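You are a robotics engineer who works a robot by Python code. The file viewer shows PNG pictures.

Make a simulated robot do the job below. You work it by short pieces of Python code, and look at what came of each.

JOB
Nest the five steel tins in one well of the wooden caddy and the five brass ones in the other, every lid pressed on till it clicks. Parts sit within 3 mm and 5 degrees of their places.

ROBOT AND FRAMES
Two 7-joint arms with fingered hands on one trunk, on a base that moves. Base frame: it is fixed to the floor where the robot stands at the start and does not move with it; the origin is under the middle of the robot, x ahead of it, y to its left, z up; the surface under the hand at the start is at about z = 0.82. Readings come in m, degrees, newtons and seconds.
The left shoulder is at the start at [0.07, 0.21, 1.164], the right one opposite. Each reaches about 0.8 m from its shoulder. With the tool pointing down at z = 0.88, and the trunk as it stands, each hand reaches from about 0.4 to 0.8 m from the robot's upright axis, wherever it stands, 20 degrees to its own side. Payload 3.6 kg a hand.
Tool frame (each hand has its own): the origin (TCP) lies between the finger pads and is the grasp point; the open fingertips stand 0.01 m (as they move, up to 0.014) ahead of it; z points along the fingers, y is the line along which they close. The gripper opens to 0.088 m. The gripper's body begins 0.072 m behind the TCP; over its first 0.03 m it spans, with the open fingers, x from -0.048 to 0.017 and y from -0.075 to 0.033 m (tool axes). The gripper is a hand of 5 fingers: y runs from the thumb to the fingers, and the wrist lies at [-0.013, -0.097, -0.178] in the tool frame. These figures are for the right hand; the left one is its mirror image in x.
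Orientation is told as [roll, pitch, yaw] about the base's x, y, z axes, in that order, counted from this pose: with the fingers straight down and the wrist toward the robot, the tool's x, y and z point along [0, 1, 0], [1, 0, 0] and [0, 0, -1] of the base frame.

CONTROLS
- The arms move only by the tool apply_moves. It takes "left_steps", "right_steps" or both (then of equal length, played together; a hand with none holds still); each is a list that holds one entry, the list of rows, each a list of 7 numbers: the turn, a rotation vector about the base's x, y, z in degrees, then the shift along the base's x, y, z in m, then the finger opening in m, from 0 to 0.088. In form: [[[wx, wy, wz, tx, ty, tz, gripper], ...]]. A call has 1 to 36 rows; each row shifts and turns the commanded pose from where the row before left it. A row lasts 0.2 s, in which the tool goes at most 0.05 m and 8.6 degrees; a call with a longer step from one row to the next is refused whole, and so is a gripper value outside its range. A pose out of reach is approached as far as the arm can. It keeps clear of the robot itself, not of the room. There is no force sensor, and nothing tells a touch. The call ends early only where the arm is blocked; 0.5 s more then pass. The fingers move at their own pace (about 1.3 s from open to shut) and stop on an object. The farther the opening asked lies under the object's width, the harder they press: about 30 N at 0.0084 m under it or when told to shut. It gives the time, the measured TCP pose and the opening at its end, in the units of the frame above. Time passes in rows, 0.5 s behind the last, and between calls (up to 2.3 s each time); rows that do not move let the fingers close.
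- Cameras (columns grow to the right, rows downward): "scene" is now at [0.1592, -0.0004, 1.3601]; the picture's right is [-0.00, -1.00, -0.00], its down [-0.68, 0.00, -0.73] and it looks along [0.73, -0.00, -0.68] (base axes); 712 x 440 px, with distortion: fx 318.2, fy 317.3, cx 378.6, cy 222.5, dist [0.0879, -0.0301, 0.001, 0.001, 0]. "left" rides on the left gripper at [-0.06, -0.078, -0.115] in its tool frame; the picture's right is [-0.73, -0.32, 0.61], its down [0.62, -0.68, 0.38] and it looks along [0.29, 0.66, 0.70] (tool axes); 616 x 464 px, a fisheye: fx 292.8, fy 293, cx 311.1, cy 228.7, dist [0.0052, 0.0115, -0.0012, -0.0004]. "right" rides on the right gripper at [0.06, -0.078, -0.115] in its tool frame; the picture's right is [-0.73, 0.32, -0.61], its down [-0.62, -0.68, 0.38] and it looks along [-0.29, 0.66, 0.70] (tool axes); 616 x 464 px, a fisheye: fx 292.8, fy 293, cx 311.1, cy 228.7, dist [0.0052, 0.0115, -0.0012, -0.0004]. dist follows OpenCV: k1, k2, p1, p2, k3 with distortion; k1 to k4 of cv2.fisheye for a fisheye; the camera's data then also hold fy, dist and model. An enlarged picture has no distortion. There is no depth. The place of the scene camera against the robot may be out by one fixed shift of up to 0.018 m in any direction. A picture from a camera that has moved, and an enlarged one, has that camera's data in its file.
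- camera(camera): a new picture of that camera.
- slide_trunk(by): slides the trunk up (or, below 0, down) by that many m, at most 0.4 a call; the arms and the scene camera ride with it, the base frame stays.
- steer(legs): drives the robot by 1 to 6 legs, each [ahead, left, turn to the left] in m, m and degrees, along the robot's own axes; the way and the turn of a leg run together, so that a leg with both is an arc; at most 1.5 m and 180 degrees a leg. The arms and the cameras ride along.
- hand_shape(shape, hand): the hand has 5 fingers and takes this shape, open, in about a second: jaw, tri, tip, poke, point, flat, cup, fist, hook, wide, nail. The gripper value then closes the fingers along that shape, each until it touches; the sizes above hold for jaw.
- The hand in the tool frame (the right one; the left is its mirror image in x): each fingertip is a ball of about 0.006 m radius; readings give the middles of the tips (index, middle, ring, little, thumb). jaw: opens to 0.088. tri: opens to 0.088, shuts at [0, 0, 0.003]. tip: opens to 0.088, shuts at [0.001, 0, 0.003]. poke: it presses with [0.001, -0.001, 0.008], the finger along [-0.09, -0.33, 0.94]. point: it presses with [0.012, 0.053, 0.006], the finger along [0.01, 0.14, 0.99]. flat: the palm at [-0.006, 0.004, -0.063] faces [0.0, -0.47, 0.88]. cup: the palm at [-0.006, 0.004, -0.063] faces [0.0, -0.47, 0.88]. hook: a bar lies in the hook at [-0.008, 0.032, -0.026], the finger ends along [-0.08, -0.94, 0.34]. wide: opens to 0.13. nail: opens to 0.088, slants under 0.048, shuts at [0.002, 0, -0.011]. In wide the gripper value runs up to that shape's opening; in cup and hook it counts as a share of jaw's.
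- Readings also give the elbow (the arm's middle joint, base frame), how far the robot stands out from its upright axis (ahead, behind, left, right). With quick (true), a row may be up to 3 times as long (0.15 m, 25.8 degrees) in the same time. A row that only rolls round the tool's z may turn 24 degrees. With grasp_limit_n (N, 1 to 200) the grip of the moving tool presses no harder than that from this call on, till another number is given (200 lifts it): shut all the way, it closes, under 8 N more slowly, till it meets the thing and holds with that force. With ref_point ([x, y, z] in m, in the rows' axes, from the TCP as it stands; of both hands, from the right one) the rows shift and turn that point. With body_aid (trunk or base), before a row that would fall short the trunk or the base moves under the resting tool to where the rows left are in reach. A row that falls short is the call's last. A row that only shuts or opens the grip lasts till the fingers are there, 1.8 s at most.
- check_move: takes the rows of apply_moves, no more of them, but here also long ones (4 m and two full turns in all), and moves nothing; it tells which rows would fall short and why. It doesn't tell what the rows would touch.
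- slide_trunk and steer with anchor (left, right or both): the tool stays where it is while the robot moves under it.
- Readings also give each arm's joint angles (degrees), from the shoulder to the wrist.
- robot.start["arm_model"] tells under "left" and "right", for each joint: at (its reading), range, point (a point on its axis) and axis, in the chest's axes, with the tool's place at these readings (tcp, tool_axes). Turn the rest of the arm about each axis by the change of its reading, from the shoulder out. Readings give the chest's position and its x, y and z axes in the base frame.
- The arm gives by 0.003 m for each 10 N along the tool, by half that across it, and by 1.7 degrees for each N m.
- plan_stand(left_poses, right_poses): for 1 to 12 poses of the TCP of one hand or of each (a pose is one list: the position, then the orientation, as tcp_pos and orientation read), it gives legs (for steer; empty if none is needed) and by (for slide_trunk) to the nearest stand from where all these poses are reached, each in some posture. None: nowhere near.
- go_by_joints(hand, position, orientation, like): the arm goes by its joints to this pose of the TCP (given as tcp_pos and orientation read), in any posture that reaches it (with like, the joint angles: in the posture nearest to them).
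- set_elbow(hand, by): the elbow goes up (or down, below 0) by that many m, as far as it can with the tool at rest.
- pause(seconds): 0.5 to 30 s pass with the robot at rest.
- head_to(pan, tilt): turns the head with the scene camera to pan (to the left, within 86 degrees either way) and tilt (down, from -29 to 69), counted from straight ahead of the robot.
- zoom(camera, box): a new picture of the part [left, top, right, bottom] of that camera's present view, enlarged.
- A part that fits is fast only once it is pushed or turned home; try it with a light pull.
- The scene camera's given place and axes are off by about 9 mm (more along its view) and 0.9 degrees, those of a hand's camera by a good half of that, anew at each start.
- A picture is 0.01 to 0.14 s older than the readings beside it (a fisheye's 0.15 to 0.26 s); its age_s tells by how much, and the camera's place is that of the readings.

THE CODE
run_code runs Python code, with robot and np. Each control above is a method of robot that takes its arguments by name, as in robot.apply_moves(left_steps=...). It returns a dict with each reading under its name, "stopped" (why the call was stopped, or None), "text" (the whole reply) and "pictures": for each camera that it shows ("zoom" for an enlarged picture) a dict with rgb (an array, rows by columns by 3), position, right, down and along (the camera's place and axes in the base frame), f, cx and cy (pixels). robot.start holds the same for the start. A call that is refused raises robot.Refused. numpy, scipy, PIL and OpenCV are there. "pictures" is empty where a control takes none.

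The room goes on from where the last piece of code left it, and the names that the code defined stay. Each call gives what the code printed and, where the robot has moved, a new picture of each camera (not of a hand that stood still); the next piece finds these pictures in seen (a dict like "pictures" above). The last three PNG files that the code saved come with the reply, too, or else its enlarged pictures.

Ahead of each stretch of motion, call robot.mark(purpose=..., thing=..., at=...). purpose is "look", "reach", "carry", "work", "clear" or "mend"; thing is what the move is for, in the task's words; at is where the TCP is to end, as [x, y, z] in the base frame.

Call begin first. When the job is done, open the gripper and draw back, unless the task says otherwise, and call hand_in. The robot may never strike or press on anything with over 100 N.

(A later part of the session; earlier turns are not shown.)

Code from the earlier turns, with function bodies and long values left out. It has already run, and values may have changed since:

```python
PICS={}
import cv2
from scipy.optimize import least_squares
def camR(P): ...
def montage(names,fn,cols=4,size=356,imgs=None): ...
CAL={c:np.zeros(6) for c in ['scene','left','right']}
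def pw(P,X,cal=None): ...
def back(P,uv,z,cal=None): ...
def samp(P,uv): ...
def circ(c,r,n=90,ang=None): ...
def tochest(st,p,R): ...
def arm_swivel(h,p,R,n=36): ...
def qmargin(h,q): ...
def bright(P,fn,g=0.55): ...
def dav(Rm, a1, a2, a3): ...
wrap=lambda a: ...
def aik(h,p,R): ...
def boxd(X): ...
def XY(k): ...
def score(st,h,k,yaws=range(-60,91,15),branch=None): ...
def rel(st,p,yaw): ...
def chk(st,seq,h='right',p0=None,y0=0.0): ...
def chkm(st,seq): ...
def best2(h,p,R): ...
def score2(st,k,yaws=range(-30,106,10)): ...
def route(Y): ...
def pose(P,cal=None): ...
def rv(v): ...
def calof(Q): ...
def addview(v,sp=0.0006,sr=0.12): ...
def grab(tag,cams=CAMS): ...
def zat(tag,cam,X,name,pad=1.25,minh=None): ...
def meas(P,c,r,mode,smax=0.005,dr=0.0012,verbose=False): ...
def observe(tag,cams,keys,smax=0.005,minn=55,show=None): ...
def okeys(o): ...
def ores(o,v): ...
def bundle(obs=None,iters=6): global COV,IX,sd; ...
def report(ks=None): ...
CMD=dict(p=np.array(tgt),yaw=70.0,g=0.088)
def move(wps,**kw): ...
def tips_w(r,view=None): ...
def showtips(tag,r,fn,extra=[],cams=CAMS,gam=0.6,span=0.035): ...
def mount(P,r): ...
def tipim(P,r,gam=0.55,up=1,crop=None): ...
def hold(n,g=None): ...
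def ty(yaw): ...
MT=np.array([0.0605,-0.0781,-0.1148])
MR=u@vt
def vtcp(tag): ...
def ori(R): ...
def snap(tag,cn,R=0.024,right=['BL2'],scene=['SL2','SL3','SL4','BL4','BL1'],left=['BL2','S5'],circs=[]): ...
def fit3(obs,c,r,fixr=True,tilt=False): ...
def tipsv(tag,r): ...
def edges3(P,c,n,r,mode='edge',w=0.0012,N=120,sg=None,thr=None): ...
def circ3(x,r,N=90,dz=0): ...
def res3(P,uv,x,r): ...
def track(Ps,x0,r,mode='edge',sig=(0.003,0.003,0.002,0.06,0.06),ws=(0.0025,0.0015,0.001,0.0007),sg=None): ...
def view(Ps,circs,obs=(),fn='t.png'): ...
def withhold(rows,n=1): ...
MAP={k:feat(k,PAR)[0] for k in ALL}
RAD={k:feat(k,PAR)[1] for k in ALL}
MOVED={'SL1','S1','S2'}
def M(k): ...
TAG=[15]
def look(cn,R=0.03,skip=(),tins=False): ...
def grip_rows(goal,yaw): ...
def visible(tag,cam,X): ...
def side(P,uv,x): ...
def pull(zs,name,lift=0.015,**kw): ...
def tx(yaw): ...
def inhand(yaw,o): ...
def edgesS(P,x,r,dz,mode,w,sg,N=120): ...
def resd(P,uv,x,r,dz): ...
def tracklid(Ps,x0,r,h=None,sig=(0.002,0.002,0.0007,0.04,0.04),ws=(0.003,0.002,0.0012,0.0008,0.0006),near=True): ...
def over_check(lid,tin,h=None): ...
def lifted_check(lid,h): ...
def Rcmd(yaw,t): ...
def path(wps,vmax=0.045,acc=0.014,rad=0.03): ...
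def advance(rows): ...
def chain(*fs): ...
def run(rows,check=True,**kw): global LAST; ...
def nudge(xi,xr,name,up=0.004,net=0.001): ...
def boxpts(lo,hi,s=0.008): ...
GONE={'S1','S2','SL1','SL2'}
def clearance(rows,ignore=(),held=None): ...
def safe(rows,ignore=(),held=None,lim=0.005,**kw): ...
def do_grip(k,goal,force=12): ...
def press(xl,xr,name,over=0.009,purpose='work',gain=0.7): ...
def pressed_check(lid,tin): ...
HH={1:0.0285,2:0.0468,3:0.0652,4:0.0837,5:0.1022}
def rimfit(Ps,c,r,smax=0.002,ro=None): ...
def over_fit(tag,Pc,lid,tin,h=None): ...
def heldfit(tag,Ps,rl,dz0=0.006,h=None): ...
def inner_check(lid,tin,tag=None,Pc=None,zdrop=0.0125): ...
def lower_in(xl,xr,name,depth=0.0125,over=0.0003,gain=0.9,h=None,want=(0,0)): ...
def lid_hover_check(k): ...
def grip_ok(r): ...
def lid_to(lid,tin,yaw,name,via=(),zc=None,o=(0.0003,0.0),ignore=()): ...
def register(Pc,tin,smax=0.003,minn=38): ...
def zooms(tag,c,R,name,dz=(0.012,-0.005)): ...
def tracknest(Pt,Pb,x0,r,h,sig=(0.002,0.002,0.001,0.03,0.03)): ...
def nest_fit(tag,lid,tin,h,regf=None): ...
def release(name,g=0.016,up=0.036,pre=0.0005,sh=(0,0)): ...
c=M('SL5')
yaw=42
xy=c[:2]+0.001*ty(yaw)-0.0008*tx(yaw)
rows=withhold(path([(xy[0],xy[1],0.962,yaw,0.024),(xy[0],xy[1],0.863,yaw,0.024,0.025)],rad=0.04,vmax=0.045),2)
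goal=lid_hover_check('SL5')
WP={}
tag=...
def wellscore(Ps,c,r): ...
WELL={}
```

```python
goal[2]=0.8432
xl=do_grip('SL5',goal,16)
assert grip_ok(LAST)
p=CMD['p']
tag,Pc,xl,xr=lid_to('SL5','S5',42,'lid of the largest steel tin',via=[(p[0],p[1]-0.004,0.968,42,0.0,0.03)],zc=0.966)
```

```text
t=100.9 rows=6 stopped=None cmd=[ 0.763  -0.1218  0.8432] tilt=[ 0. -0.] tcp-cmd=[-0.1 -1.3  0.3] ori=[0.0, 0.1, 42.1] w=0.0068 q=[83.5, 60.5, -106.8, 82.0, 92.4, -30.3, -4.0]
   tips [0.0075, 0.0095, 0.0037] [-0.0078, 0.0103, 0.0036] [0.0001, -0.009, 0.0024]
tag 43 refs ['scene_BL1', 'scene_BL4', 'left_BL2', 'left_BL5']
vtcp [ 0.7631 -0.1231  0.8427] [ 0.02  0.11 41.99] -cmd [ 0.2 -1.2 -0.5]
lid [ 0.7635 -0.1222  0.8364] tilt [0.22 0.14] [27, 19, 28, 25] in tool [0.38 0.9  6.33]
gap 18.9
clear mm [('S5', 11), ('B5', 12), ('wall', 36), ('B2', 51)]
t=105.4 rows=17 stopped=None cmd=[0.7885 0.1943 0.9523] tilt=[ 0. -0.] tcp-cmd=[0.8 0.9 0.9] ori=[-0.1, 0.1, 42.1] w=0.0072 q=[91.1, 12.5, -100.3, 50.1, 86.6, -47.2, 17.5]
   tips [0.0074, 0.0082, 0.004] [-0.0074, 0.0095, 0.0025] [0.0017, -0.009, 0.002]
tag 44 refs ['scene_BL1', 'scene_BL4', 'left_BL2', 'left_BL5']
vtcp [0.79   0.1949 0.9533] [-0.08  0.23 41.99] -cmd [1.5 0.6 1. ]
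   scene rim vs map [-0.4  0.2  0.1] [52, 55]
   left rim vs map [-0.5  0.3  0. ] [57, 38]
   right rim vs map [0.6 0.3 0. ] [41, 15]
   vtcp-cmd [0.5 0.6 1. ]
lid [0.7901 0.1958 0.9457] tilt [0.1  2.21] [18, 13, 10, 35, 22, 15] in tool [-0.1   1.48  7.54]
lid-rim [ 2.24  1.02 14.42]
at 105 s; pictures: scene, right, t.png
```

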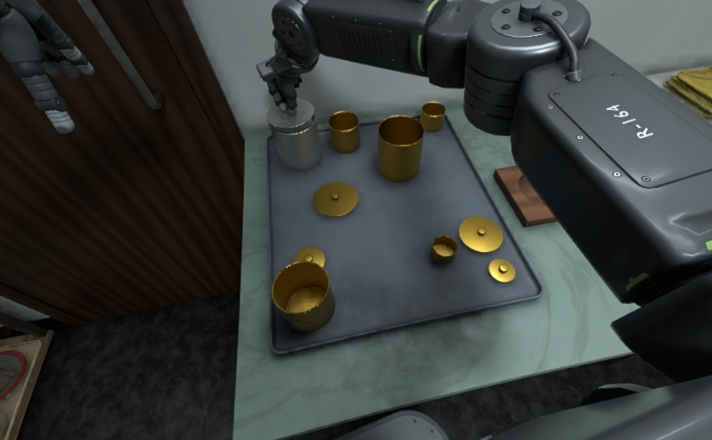

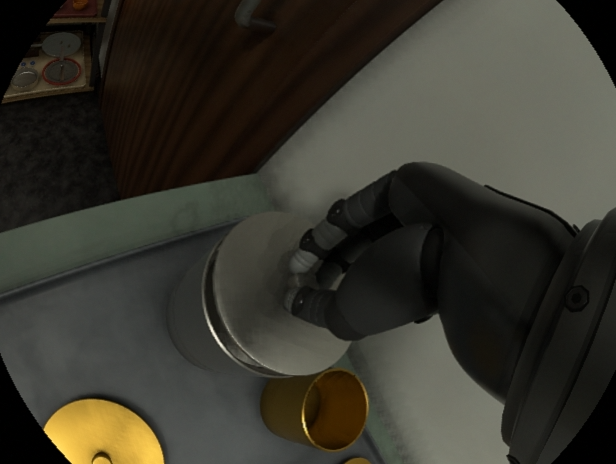

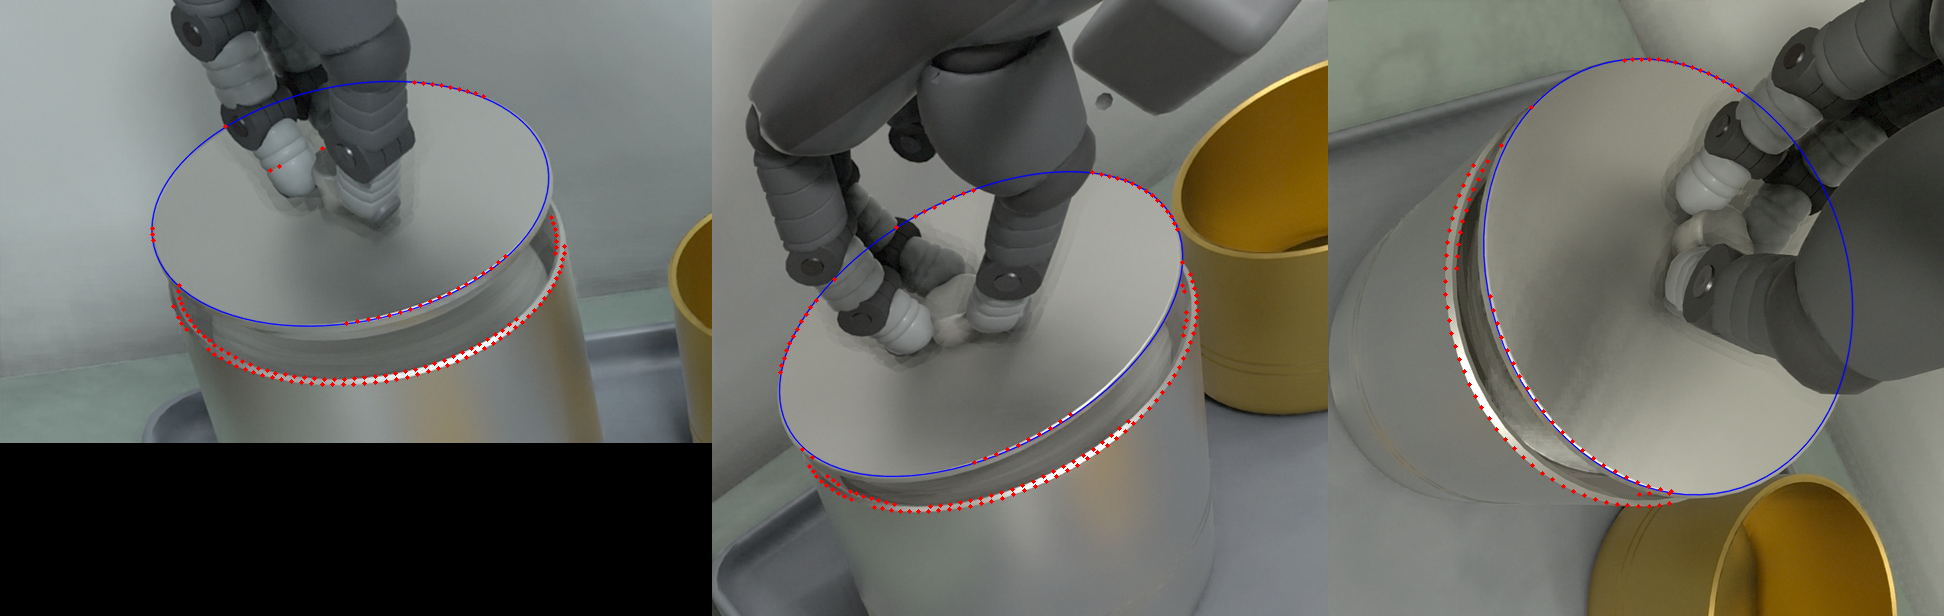

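```python
xl[:3]+=[-0.0005,-0.0002,0.0006]
zs=press(xl,xr,'lid of the largest steel tin')
tag,Pc,xl=pressed_check('SL5','S5')
```

```text
t=106.9 rows=6 stopped=None cmd=[0.7867 0.1934 0.9303] tilt=[ 1.5 -0.1] tcp-cmd=[-0.2  1.3  9.3] ori=[1.0, -1.2, 42.0] w=0.0077 q=[90.1, 13.4, -102.1, 51.2, 87.2, -43.4, 18.6]
   tips [0.0065, 0.0092, 0.0019] [-0.0076, 0.0103, 0.0019] [0.0017, -0.009, 0.002]
seat z 0.9392844642610172
tag 45 refs ['scene_BL1', 'scene_BL4', 'left_BL2', 'left_BL5']
vtcp [0.7869 0.1923 0.9393] [ 1.11 -1.31 41.94] -cmd [ 0.2 -1.   9. ]
lid [0.7873 0.1941 0.9337] tilt [ 0.07 -0.42] [12, 22, 16, 10, 25, 14] in tool [0.97 1.34 5.59]
lid-rim [-0.98 -0.45  2.43]
at 107 s; pictures: scene, right, t.png
```

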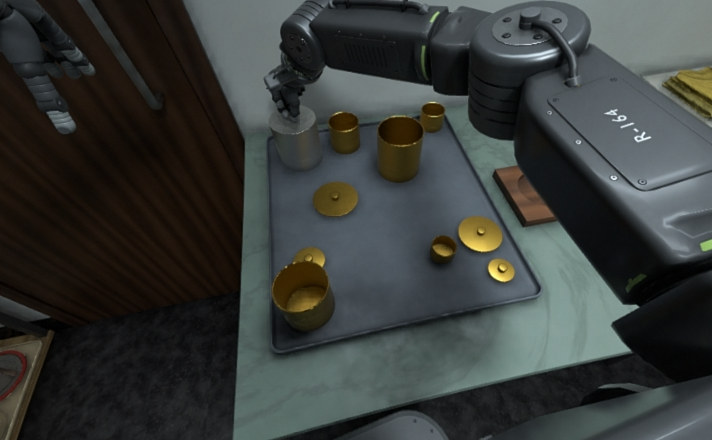

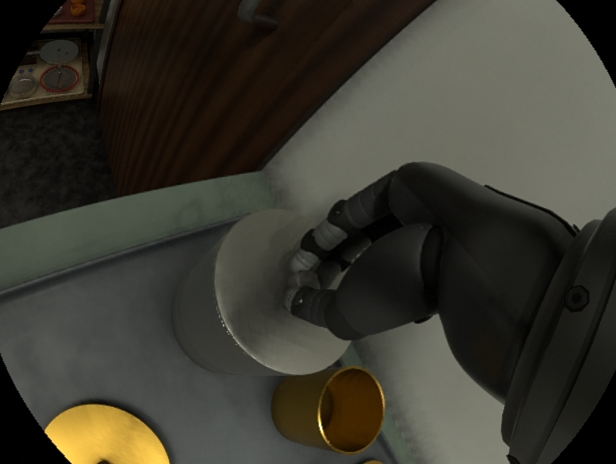

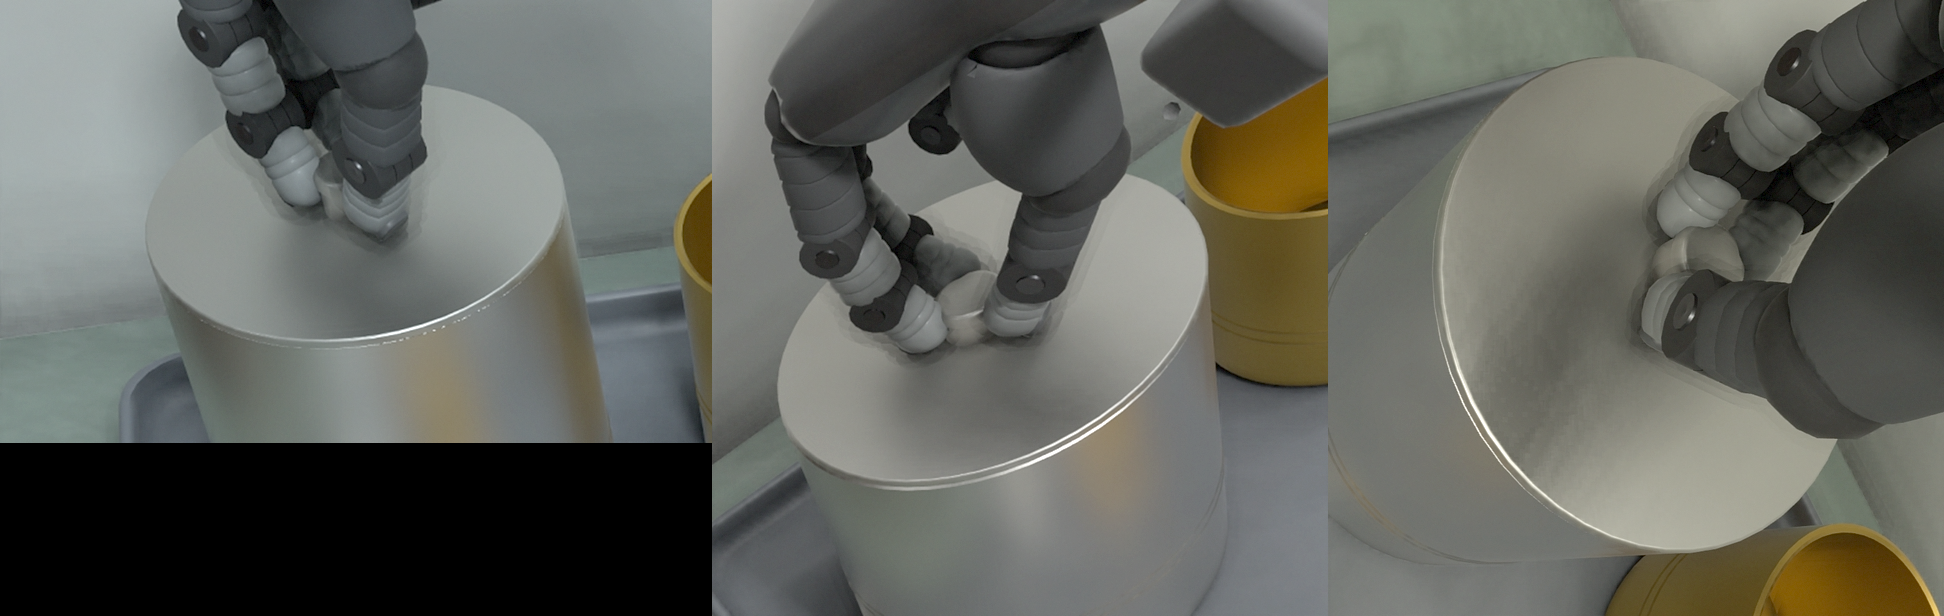

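```python
r=pull(zs,'lid of the largest steel tin',lift=0.012)
def lifted_check(lid,h):
    pt=CMD['p']; tag,_=look(pt+[0,0,-0.008-h/2],R=0.01); pt,Rt=vtcp(tag)
    Pt=zooms(tag,pt-[0,0,0.006],RAD[lid]+0.005,'t',dz=(0.006,-0.004)); Pb=zooms(tag,pt-[0,0,0.006+h],RAD[lid]+0.008,'b',dz=(0.006,-0.012))
    xl,ol=tracknest(list(Pt.values()),list(Pb.values()),np.r_[0.5*(pt+CMD['p'])+Rt@[0,0,0.006],0,0],RAD[lid],h)
    print('lid',xl[:3],'tilt',np.degrees(xl[3:]).round(2),[len(o[1]) for o in ol],'in tool',(Rt.T@(xl[:3]-pt)*1000).round(2))
    view(list(Pt.values()),[],[],'t1.png'); view(list(Pb.values()),[(circ3(xl,RAD[lid],dz=-h+0.0005),(0,255,0))],ol,'t2.png'); return tag,Pt,xl
tag,Pc,xl=lifted_check('SL5',HH[5])
```

```text
t=107.9 rows=4 stopped=None cmd=[0.7867 0.1934 0.9513] tilt=[ 1.5 -0.1] tcp-cmd=[-0.3 -0.2 -0.7] ori=[1.0, -1.0, 42.0] w=0.0068 q=[91.4, 14.3, -101.6, 53.2, 86.7, -44.8, 19.6]
   tips [0.0065, 0.0092, 0.0019] [-0.0091, 0.0109, 0.0035] [-0.0006, -0.0089, 0.0019]
tag 46 refs ['scene_BL1', 'scene_BL4', 'left_BL2', 'left_BL5']
vtcp [0.7869 0.1921 0.9502] [ 1.08 -0.99 41.97] -cmd [ 0.2 -1.3 -1. ]
lid [0.788  0.1935 0.9425] tilt [1.61 0.34] [21, 7, 15, 22, 19, 14, 56, 51, 16] in tool [0.18 1.56 7.79]
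at 109 s; pictures: scene, right, t1.png, t2.png
```

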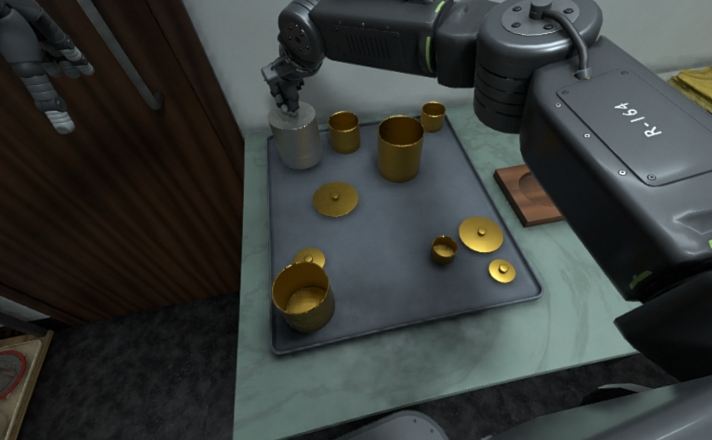

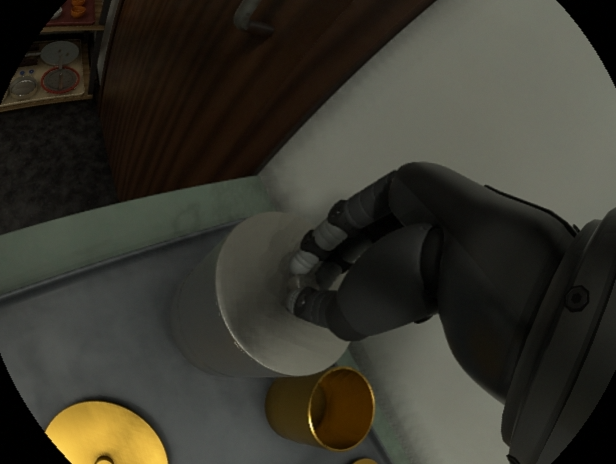

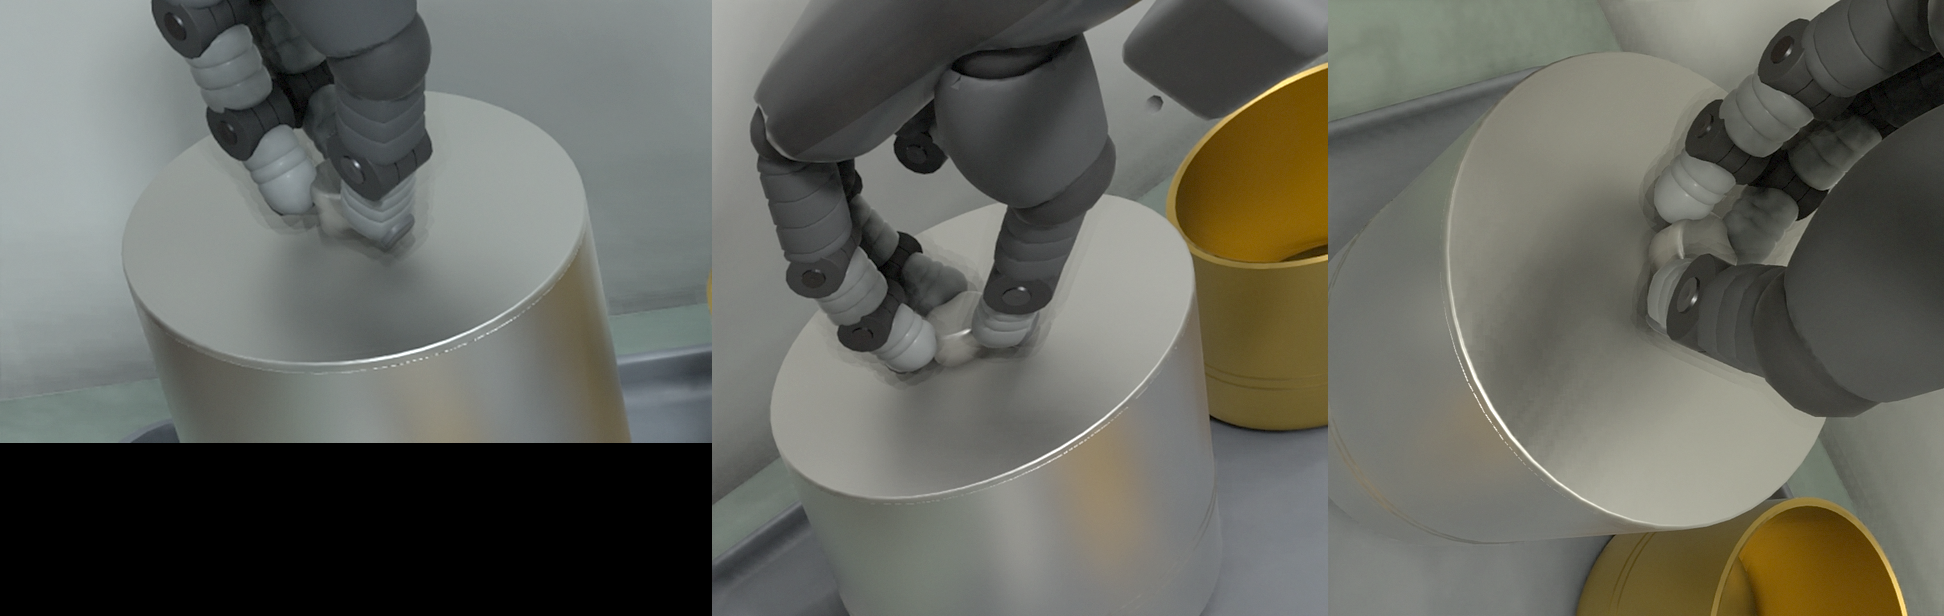

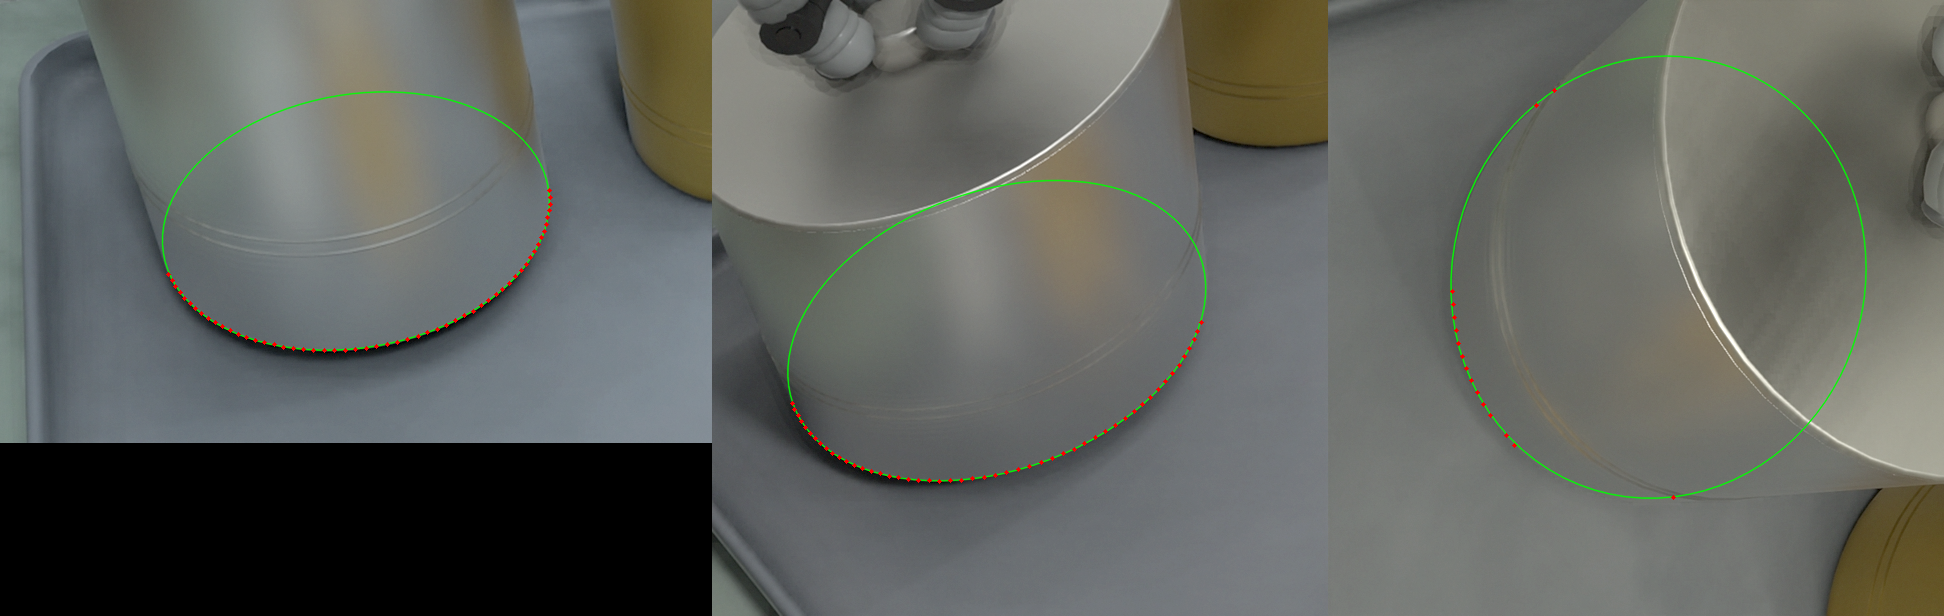

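```python
def slip(tags,rl):
    for t in tags:
        P=dict(PICS[f'{t}_right']); P['view']=None; R=camR(P)@MR.T; p=P['position']-R@MT
        cands=[n for n in PICS if n.startswith(f'{t}_right_') and n[-2:] in('_c','_t')]; Z=dict(PICS[sorted(cands)[-1]]); Z['view']=None
        x=np.r_[p+R@[0,0.001,0.0065],0,0]; x[3:]=-R[:2,2]/-R[2,2]*-1 if False else (-R[:2,2])
        a,q,s=edgesS(Z,x,rl-0.0003,0,'ridge',0.003,3.0); k=(s>0.6); k&=q>0.3*np.percentile(q[k],90)
        e=resd(Z,a[k],x,rl-0.0003,0); print(t,'near edge offset mm',round(float(np.median(e)),2),k.sum())
slip(['36','37','38','39','40'],RAD['SL4']); slip(['43','44','45','46'],RAD['SL5'])
montage(['38','39','44','45','46'],'t.png',cols=5,size=380,imgs=[cv2.resize((255*(PICS[f'{t}_right']['rgb'][235:335,260:360]/255.)**0.5).astype(np.uint8),None,fx=4,fy=4,interpolation=cv2.INTER_CUBIC) for t in ['38','39','44','45','46']])
```

```text
36 near edge offset mm 0.2 29
37 near edge offset mm 0.76 30
38 near edge offset mm 0.5 30
39 near edge offset mm 0.77 23
40 near edge offset mm 0.47 20
43 near edge offset mm 0.28 28
44 near edge offset mm -0.29 21
45 near edge offset mm -0.52 21
46 near edge offset mm -0.44 23
at 109 s; pictures: t.png
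```

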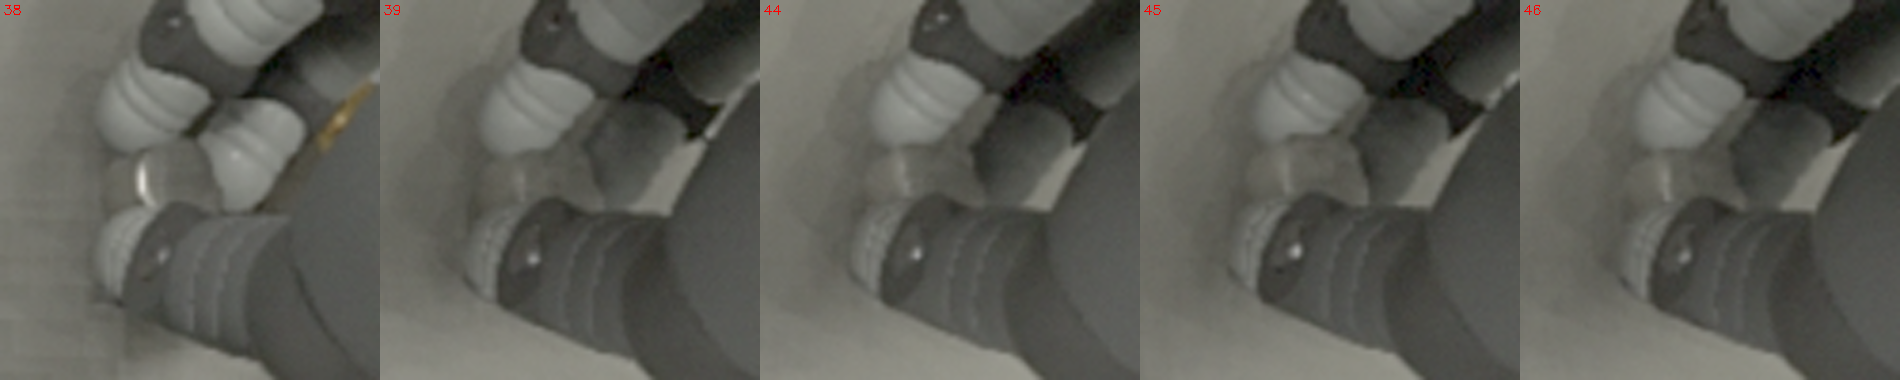

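```python
GONE.add('S5')
MAP['W1'],MAP['W2']=[np.r_[WELL[k][0][:2],0.8477] for k in ('W1','W2')]; MOVED|={'W1','W2'}; RAD['W1']=RAD['W2']=0.0475
c=M('W2'); p=CMD['p']; yaw=15; xy=c[:2]-inhand(yaw,(0.0002,0.0012)); t=np.radians([0.7,-1.9])
robot.mark(purpose='carry',thing='five steel tins',at=[float(xy[0]),float(xy[1]),0.943])
rows=withhold(path([(p[0]-0.02,p[1]-0.005,0.98,42,0.0,0.018),(0.635,0.08,0.98,40,0.0),(0.635,-0.12,0.98,30,0.0),(xy[0],xy[1],0.978,yaw,0.0,None,t),(xy[0],xy[1],0.968,yaw,0,0.008)],rad=[0.018,0.09,0.09,0.008],acc=0.008,vmax=0.036),2)
print(len(rows))
r=safe(rows,[],held=(RAD['SL5'],HH[5]+0.002))
def regwell(Pc,k,smax=0.004):
    c=M(k); fits={}
    for cam,P in Pc.items():
        x=np.r_[c,0,0]
        for w in (0.003,0.0015,0.001,0.0007):
            a,q,s=edgesS(P,x,RAD[k],0,'any',w,2.0); kk=(q>0.25)&(s>-0.15); a=a[kk]
            if len(a)<10: break
            def f(y):
                e=res3(P,a,np.r_[y,c[2],0,0],RAD[k]); return np.r_[np.sign(e)*np.sqrt(np.log1p((e/max(0.2,w*150))**2))*0.5,(y-c[:2])/0.002]
            x=np.r_[least_squares(f,x[:2],x_scale=0.001).x,c[2],0,0]
        if len(a)>=10:
            a=a[np.abs(res3(P,a,x,RAD[k]))<0.3]; fits[cam]=(x,[(P,a)]); print('  ',cam,'well vs map',((x[:3]-c)*1000).round(1),len(a))
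    ref=np.r_[c,0,0]
    for cam,(x,o) in fits.items():
        if len(o[0][1])>25: v=Pc[cam]['view']; CAL[v]=CAL[v].copy(); CAL[v][3:]+=ref[:3]-x[:3]
    return ref,sum([v[1] for v in fits.values()],[])
tag,_=look(c,R=0.01)
xl,xr=nest_fit(tag,'SL5','W2',HH[5],regwell)
```

```text
26
clear mm [('B5', 23), ('BL5', 24), ('B3', 28), ('BL4', 34)]
t=114.9 rows=26 stopped=None cmd=[ 0.6893 -0.4391  0.968 ] tilt=[ 0.7 -1.9] tcp-cmd=[1.6 0.7 1. ] ori=[0.2, -2.0, 14.8] w=0.0067 q=[117.7, 101.6, -115.1, 84.8, 94.5, -53.7, -16.0]
   tips [0.0059, 0.0087, 0.0036] [-0.0093, 0.0091, 0.0033] [-0.0009, -0.0106, 0.0025]
tag 47 refs ['right_BL3', 'scene_BL1', 'scene_BL4', 'left_BL2', 'left_BL5']
vtcp [ 0.6897 -0.4373  0.9669] [ 0.32 -2.08 14.88] -cmd [ 0.5  1.8 -1.1]
   scene well vs map [ 0.6 -0.4  0. ] 55
   right well vs map [0.  0.9 0. ] 49
   vtcp-cmd [ 0.4  0.9 -1.1]
lid [ 0.6907 -0.4392  0.9591] tilt [-0.01  0.01] [30, 3, 36, 27, 38, 27] in tool [-1.31  0.46  7.83]
lid-rim [  0.35  -0.6  111.39] bottom-rim [ 0.37 -0.62  9.19]
at 116 s; pictures: scene, right, t1.png, t2.png
```

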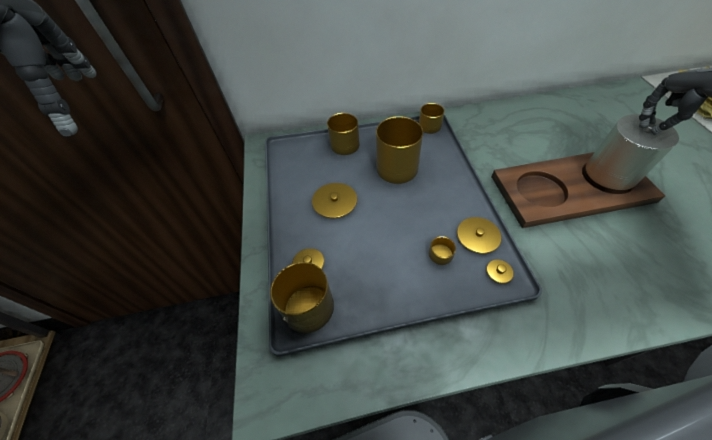

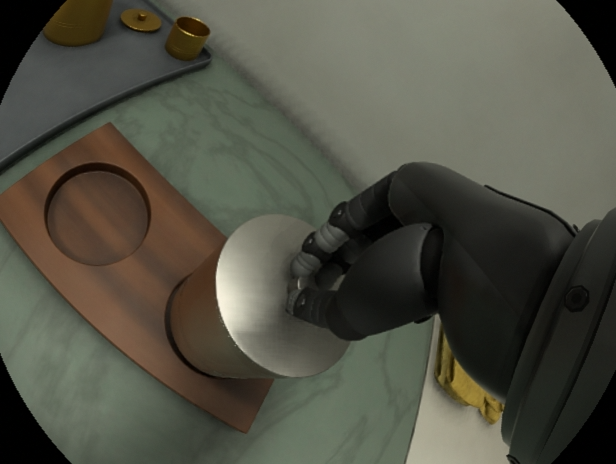

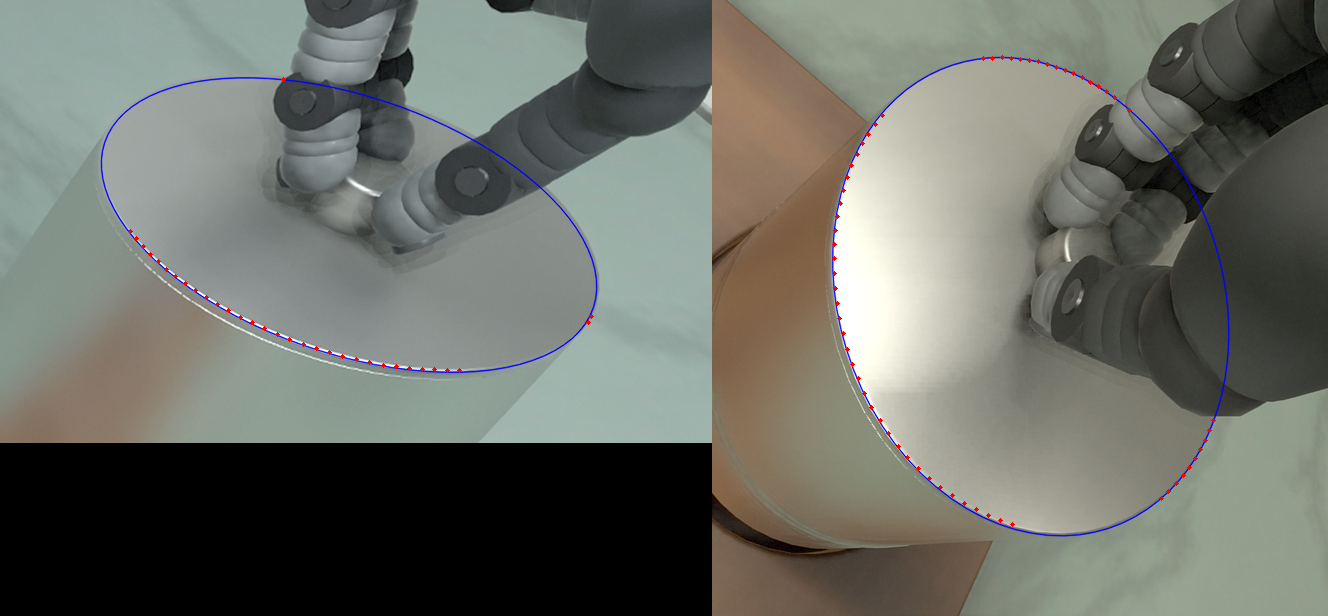

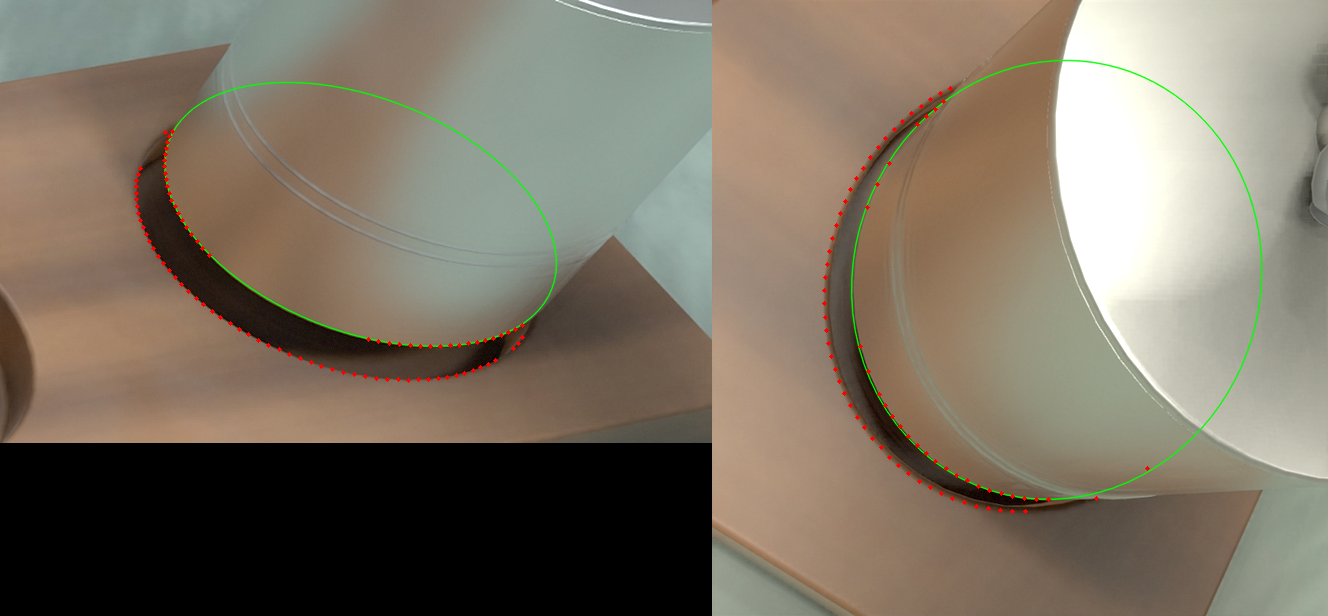

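```python
def set_in_well(xl,xr,name,over=0.002):
    p=CMD['p'].copy(); yaw=CMD['yaw']; gain=0.9 if np.degrees(np.hypot(*xl[3:5]))>0.4 else 0
    w=gain*np.array([xl[4],-xl[3]]); t=CMD['tilt']+w
    top=xl[:3]+np.cross(np.r_[w,0],[0,0,-0.007]); rest=(1-gain)*np.array(xl[3:5])*HH[5]
    d=top-xr[:3]; xy=p[:2]-d[:2]+rest; zs=p[2]-(d[2]-(HH[5]-0.0145))
    robot.mark(purpose='carry',thing=name,at=[float(xy[0]),float(xy[1]),float(zs)])
    return run(path([(xy[0],xy[1],p[2]-0.003,yaw,0.0,0.003,t),(xy[0],xy[1],zs-over,yaw,0.0,0.006)],rad=0.001)+hold(2,0.0))
r=set_in_well(xl,xr,'five steel tins')
tag,_=look(c,R=0.01)
xl,xr=nest_fit(tag,'SL5','W2',HH[5],regwell)
```

```text
t=117.3 rows=7 stopped=None cmd=[ 0.6889 -0.4385  0.9423] tilt=[ 0.7 -1.9] tcp-cmd=[-0.6  0.4  4.8] ori=[0.1, -2.1, 14.8] w=0.0071 q=[115.9, 101.5, -117.9, 84.3, 96.1, -49.1, -17.2]
   tips [0.0059, 0.0087, 0.0036] [-0.0093, 0.01, 0.002] [-0.0005, -0.0094, 0.002]
tag 48 refs ['scene_BL1', 'scene_BL4', 'left_BL2', 'left_BL5']
vtcp [ 0.6895 -0.4394  0.945 ] [ 0.17 -2.1  14.74] -cmd [ 0.6 -0.9  2.7]
   scene well vs map [ 0.5 -0.3  0. ] 41
   right well vs map [ 0.6 -1.4  0. ] 43
   vtcp-cmd [-0.   0.5  2.7]
lid [ 0.6899 -0.4392  0.9379] tilt [-0.35  0.29] [29, 39, 31, 18, 21] in tool [-1.52  0.46  7.13]
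lid-rim [-0.44 -0.61 90.15] bottom-rim [  0.19  -1.14 -12.04]
at 117 s; pictures: scene, right, t1.png, t2.png
```

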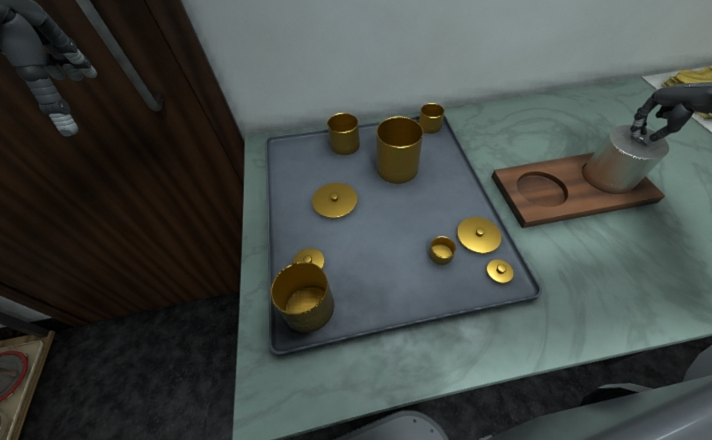

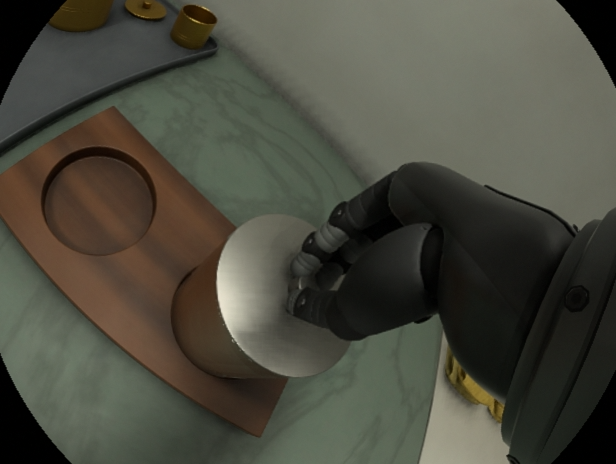

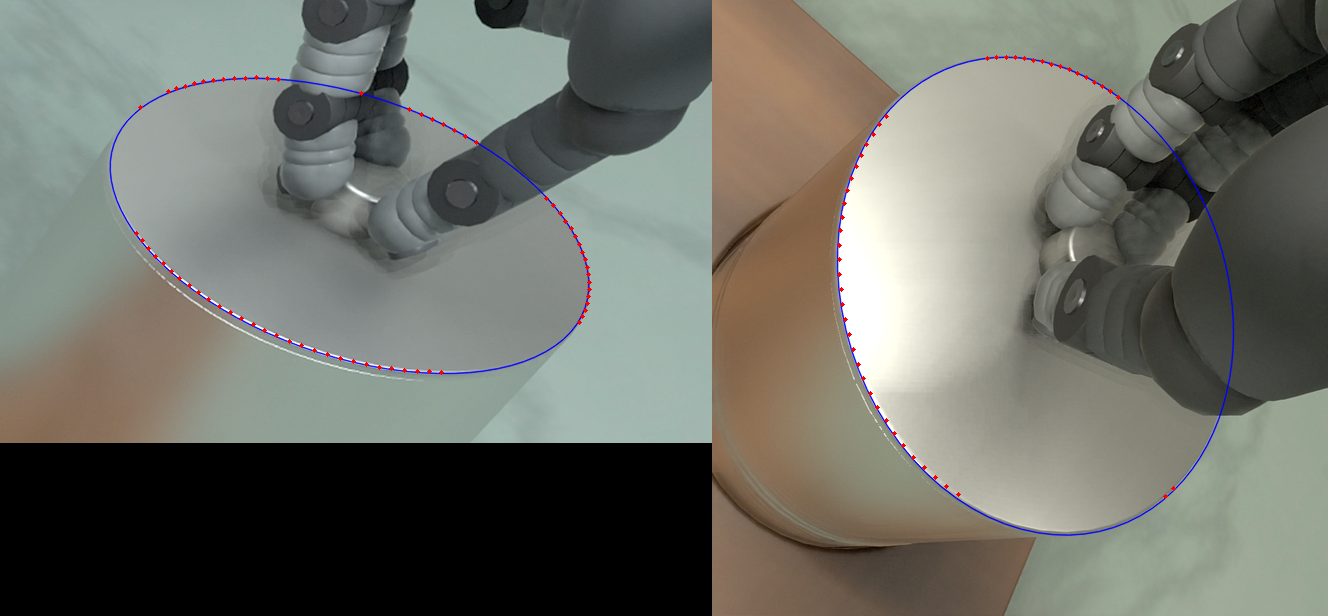

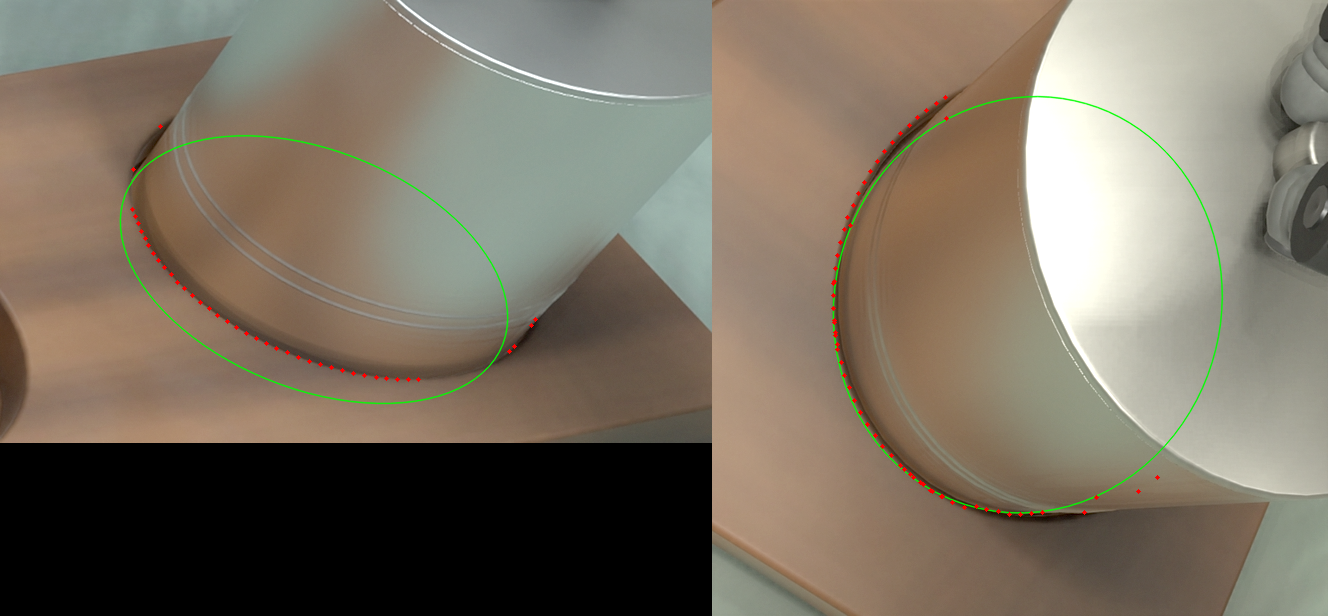

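```python
r=release('five steel tins',pre=0.003,up=0.035,g=0.024)
def final_fit(tag,k,lid):
    c=M(k); Pb=zooms(tag,c,RAD[k]+0.006,'b',dz=(0.018,-0.004)); xr,orr=regwell(Pb,k)
    Pt=zooms(tag,c+[0,0,0.089],RAD[lid]+0.005,'t',dz=(0.012,-0.004))
    xl,ol=tracklid(list(Pt.values()),np.r_[c+[0,0,0.0895],0,0],RAD[lid],sig=(0.003,0.003,0.002,0.03,0.03))
    print('lid-well',((xl-xr)[:3]*1000).round(2),'tilt',np.degrees(xl[3:]).round(2),[len(o[1]) for o in ol])
    view(list(Pt.values()),[],ol,'t1.png'); view(list(Pb.values()),[],[],'t2.png'); return xl
tag,_=look(c,R=0.01); xl=final_fit(tag,'W2','SL5')
```

```text
t=120.1 rows=7 stopped=None cmd=[ 0.6889 -0.4385  0.9773] tilt=[-0. -0.] tcp-cmd=[-0.7 -0.4  1.5] ori=[0.1, 0.2, 14.9] w=0.0244 q=[116.3, 100.2, -112.2, 83.5, 94.5, -57.3, -15.5]
   tips [0.0074, 0.0172, 0.0032] [-0.0073, 0.0183, 0.0032] [-0.0002, -0.0189, 0.0031]
tag 49 refs ['right_BL3', 'scene_BL1', 'scene_BL4', 'left_BL2', 'left_BL5']
vtcp [ 0.6883 -0.4389  0.979 ] [ 0.31  0.18 14.9 ] -cmd [-0.6 -0.4  1.6]
   scene well vs map [ 0.4 -0.5  0. ] 37
   right well vs map [0.2 0.2 0. ] 40
lid-well [ 0.47 -0.47 89.86] tilt [-0.17  0.08] [31, 49, 50, 30]
at 120 s; pictures: scene, right, t1.png, t2.png
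```

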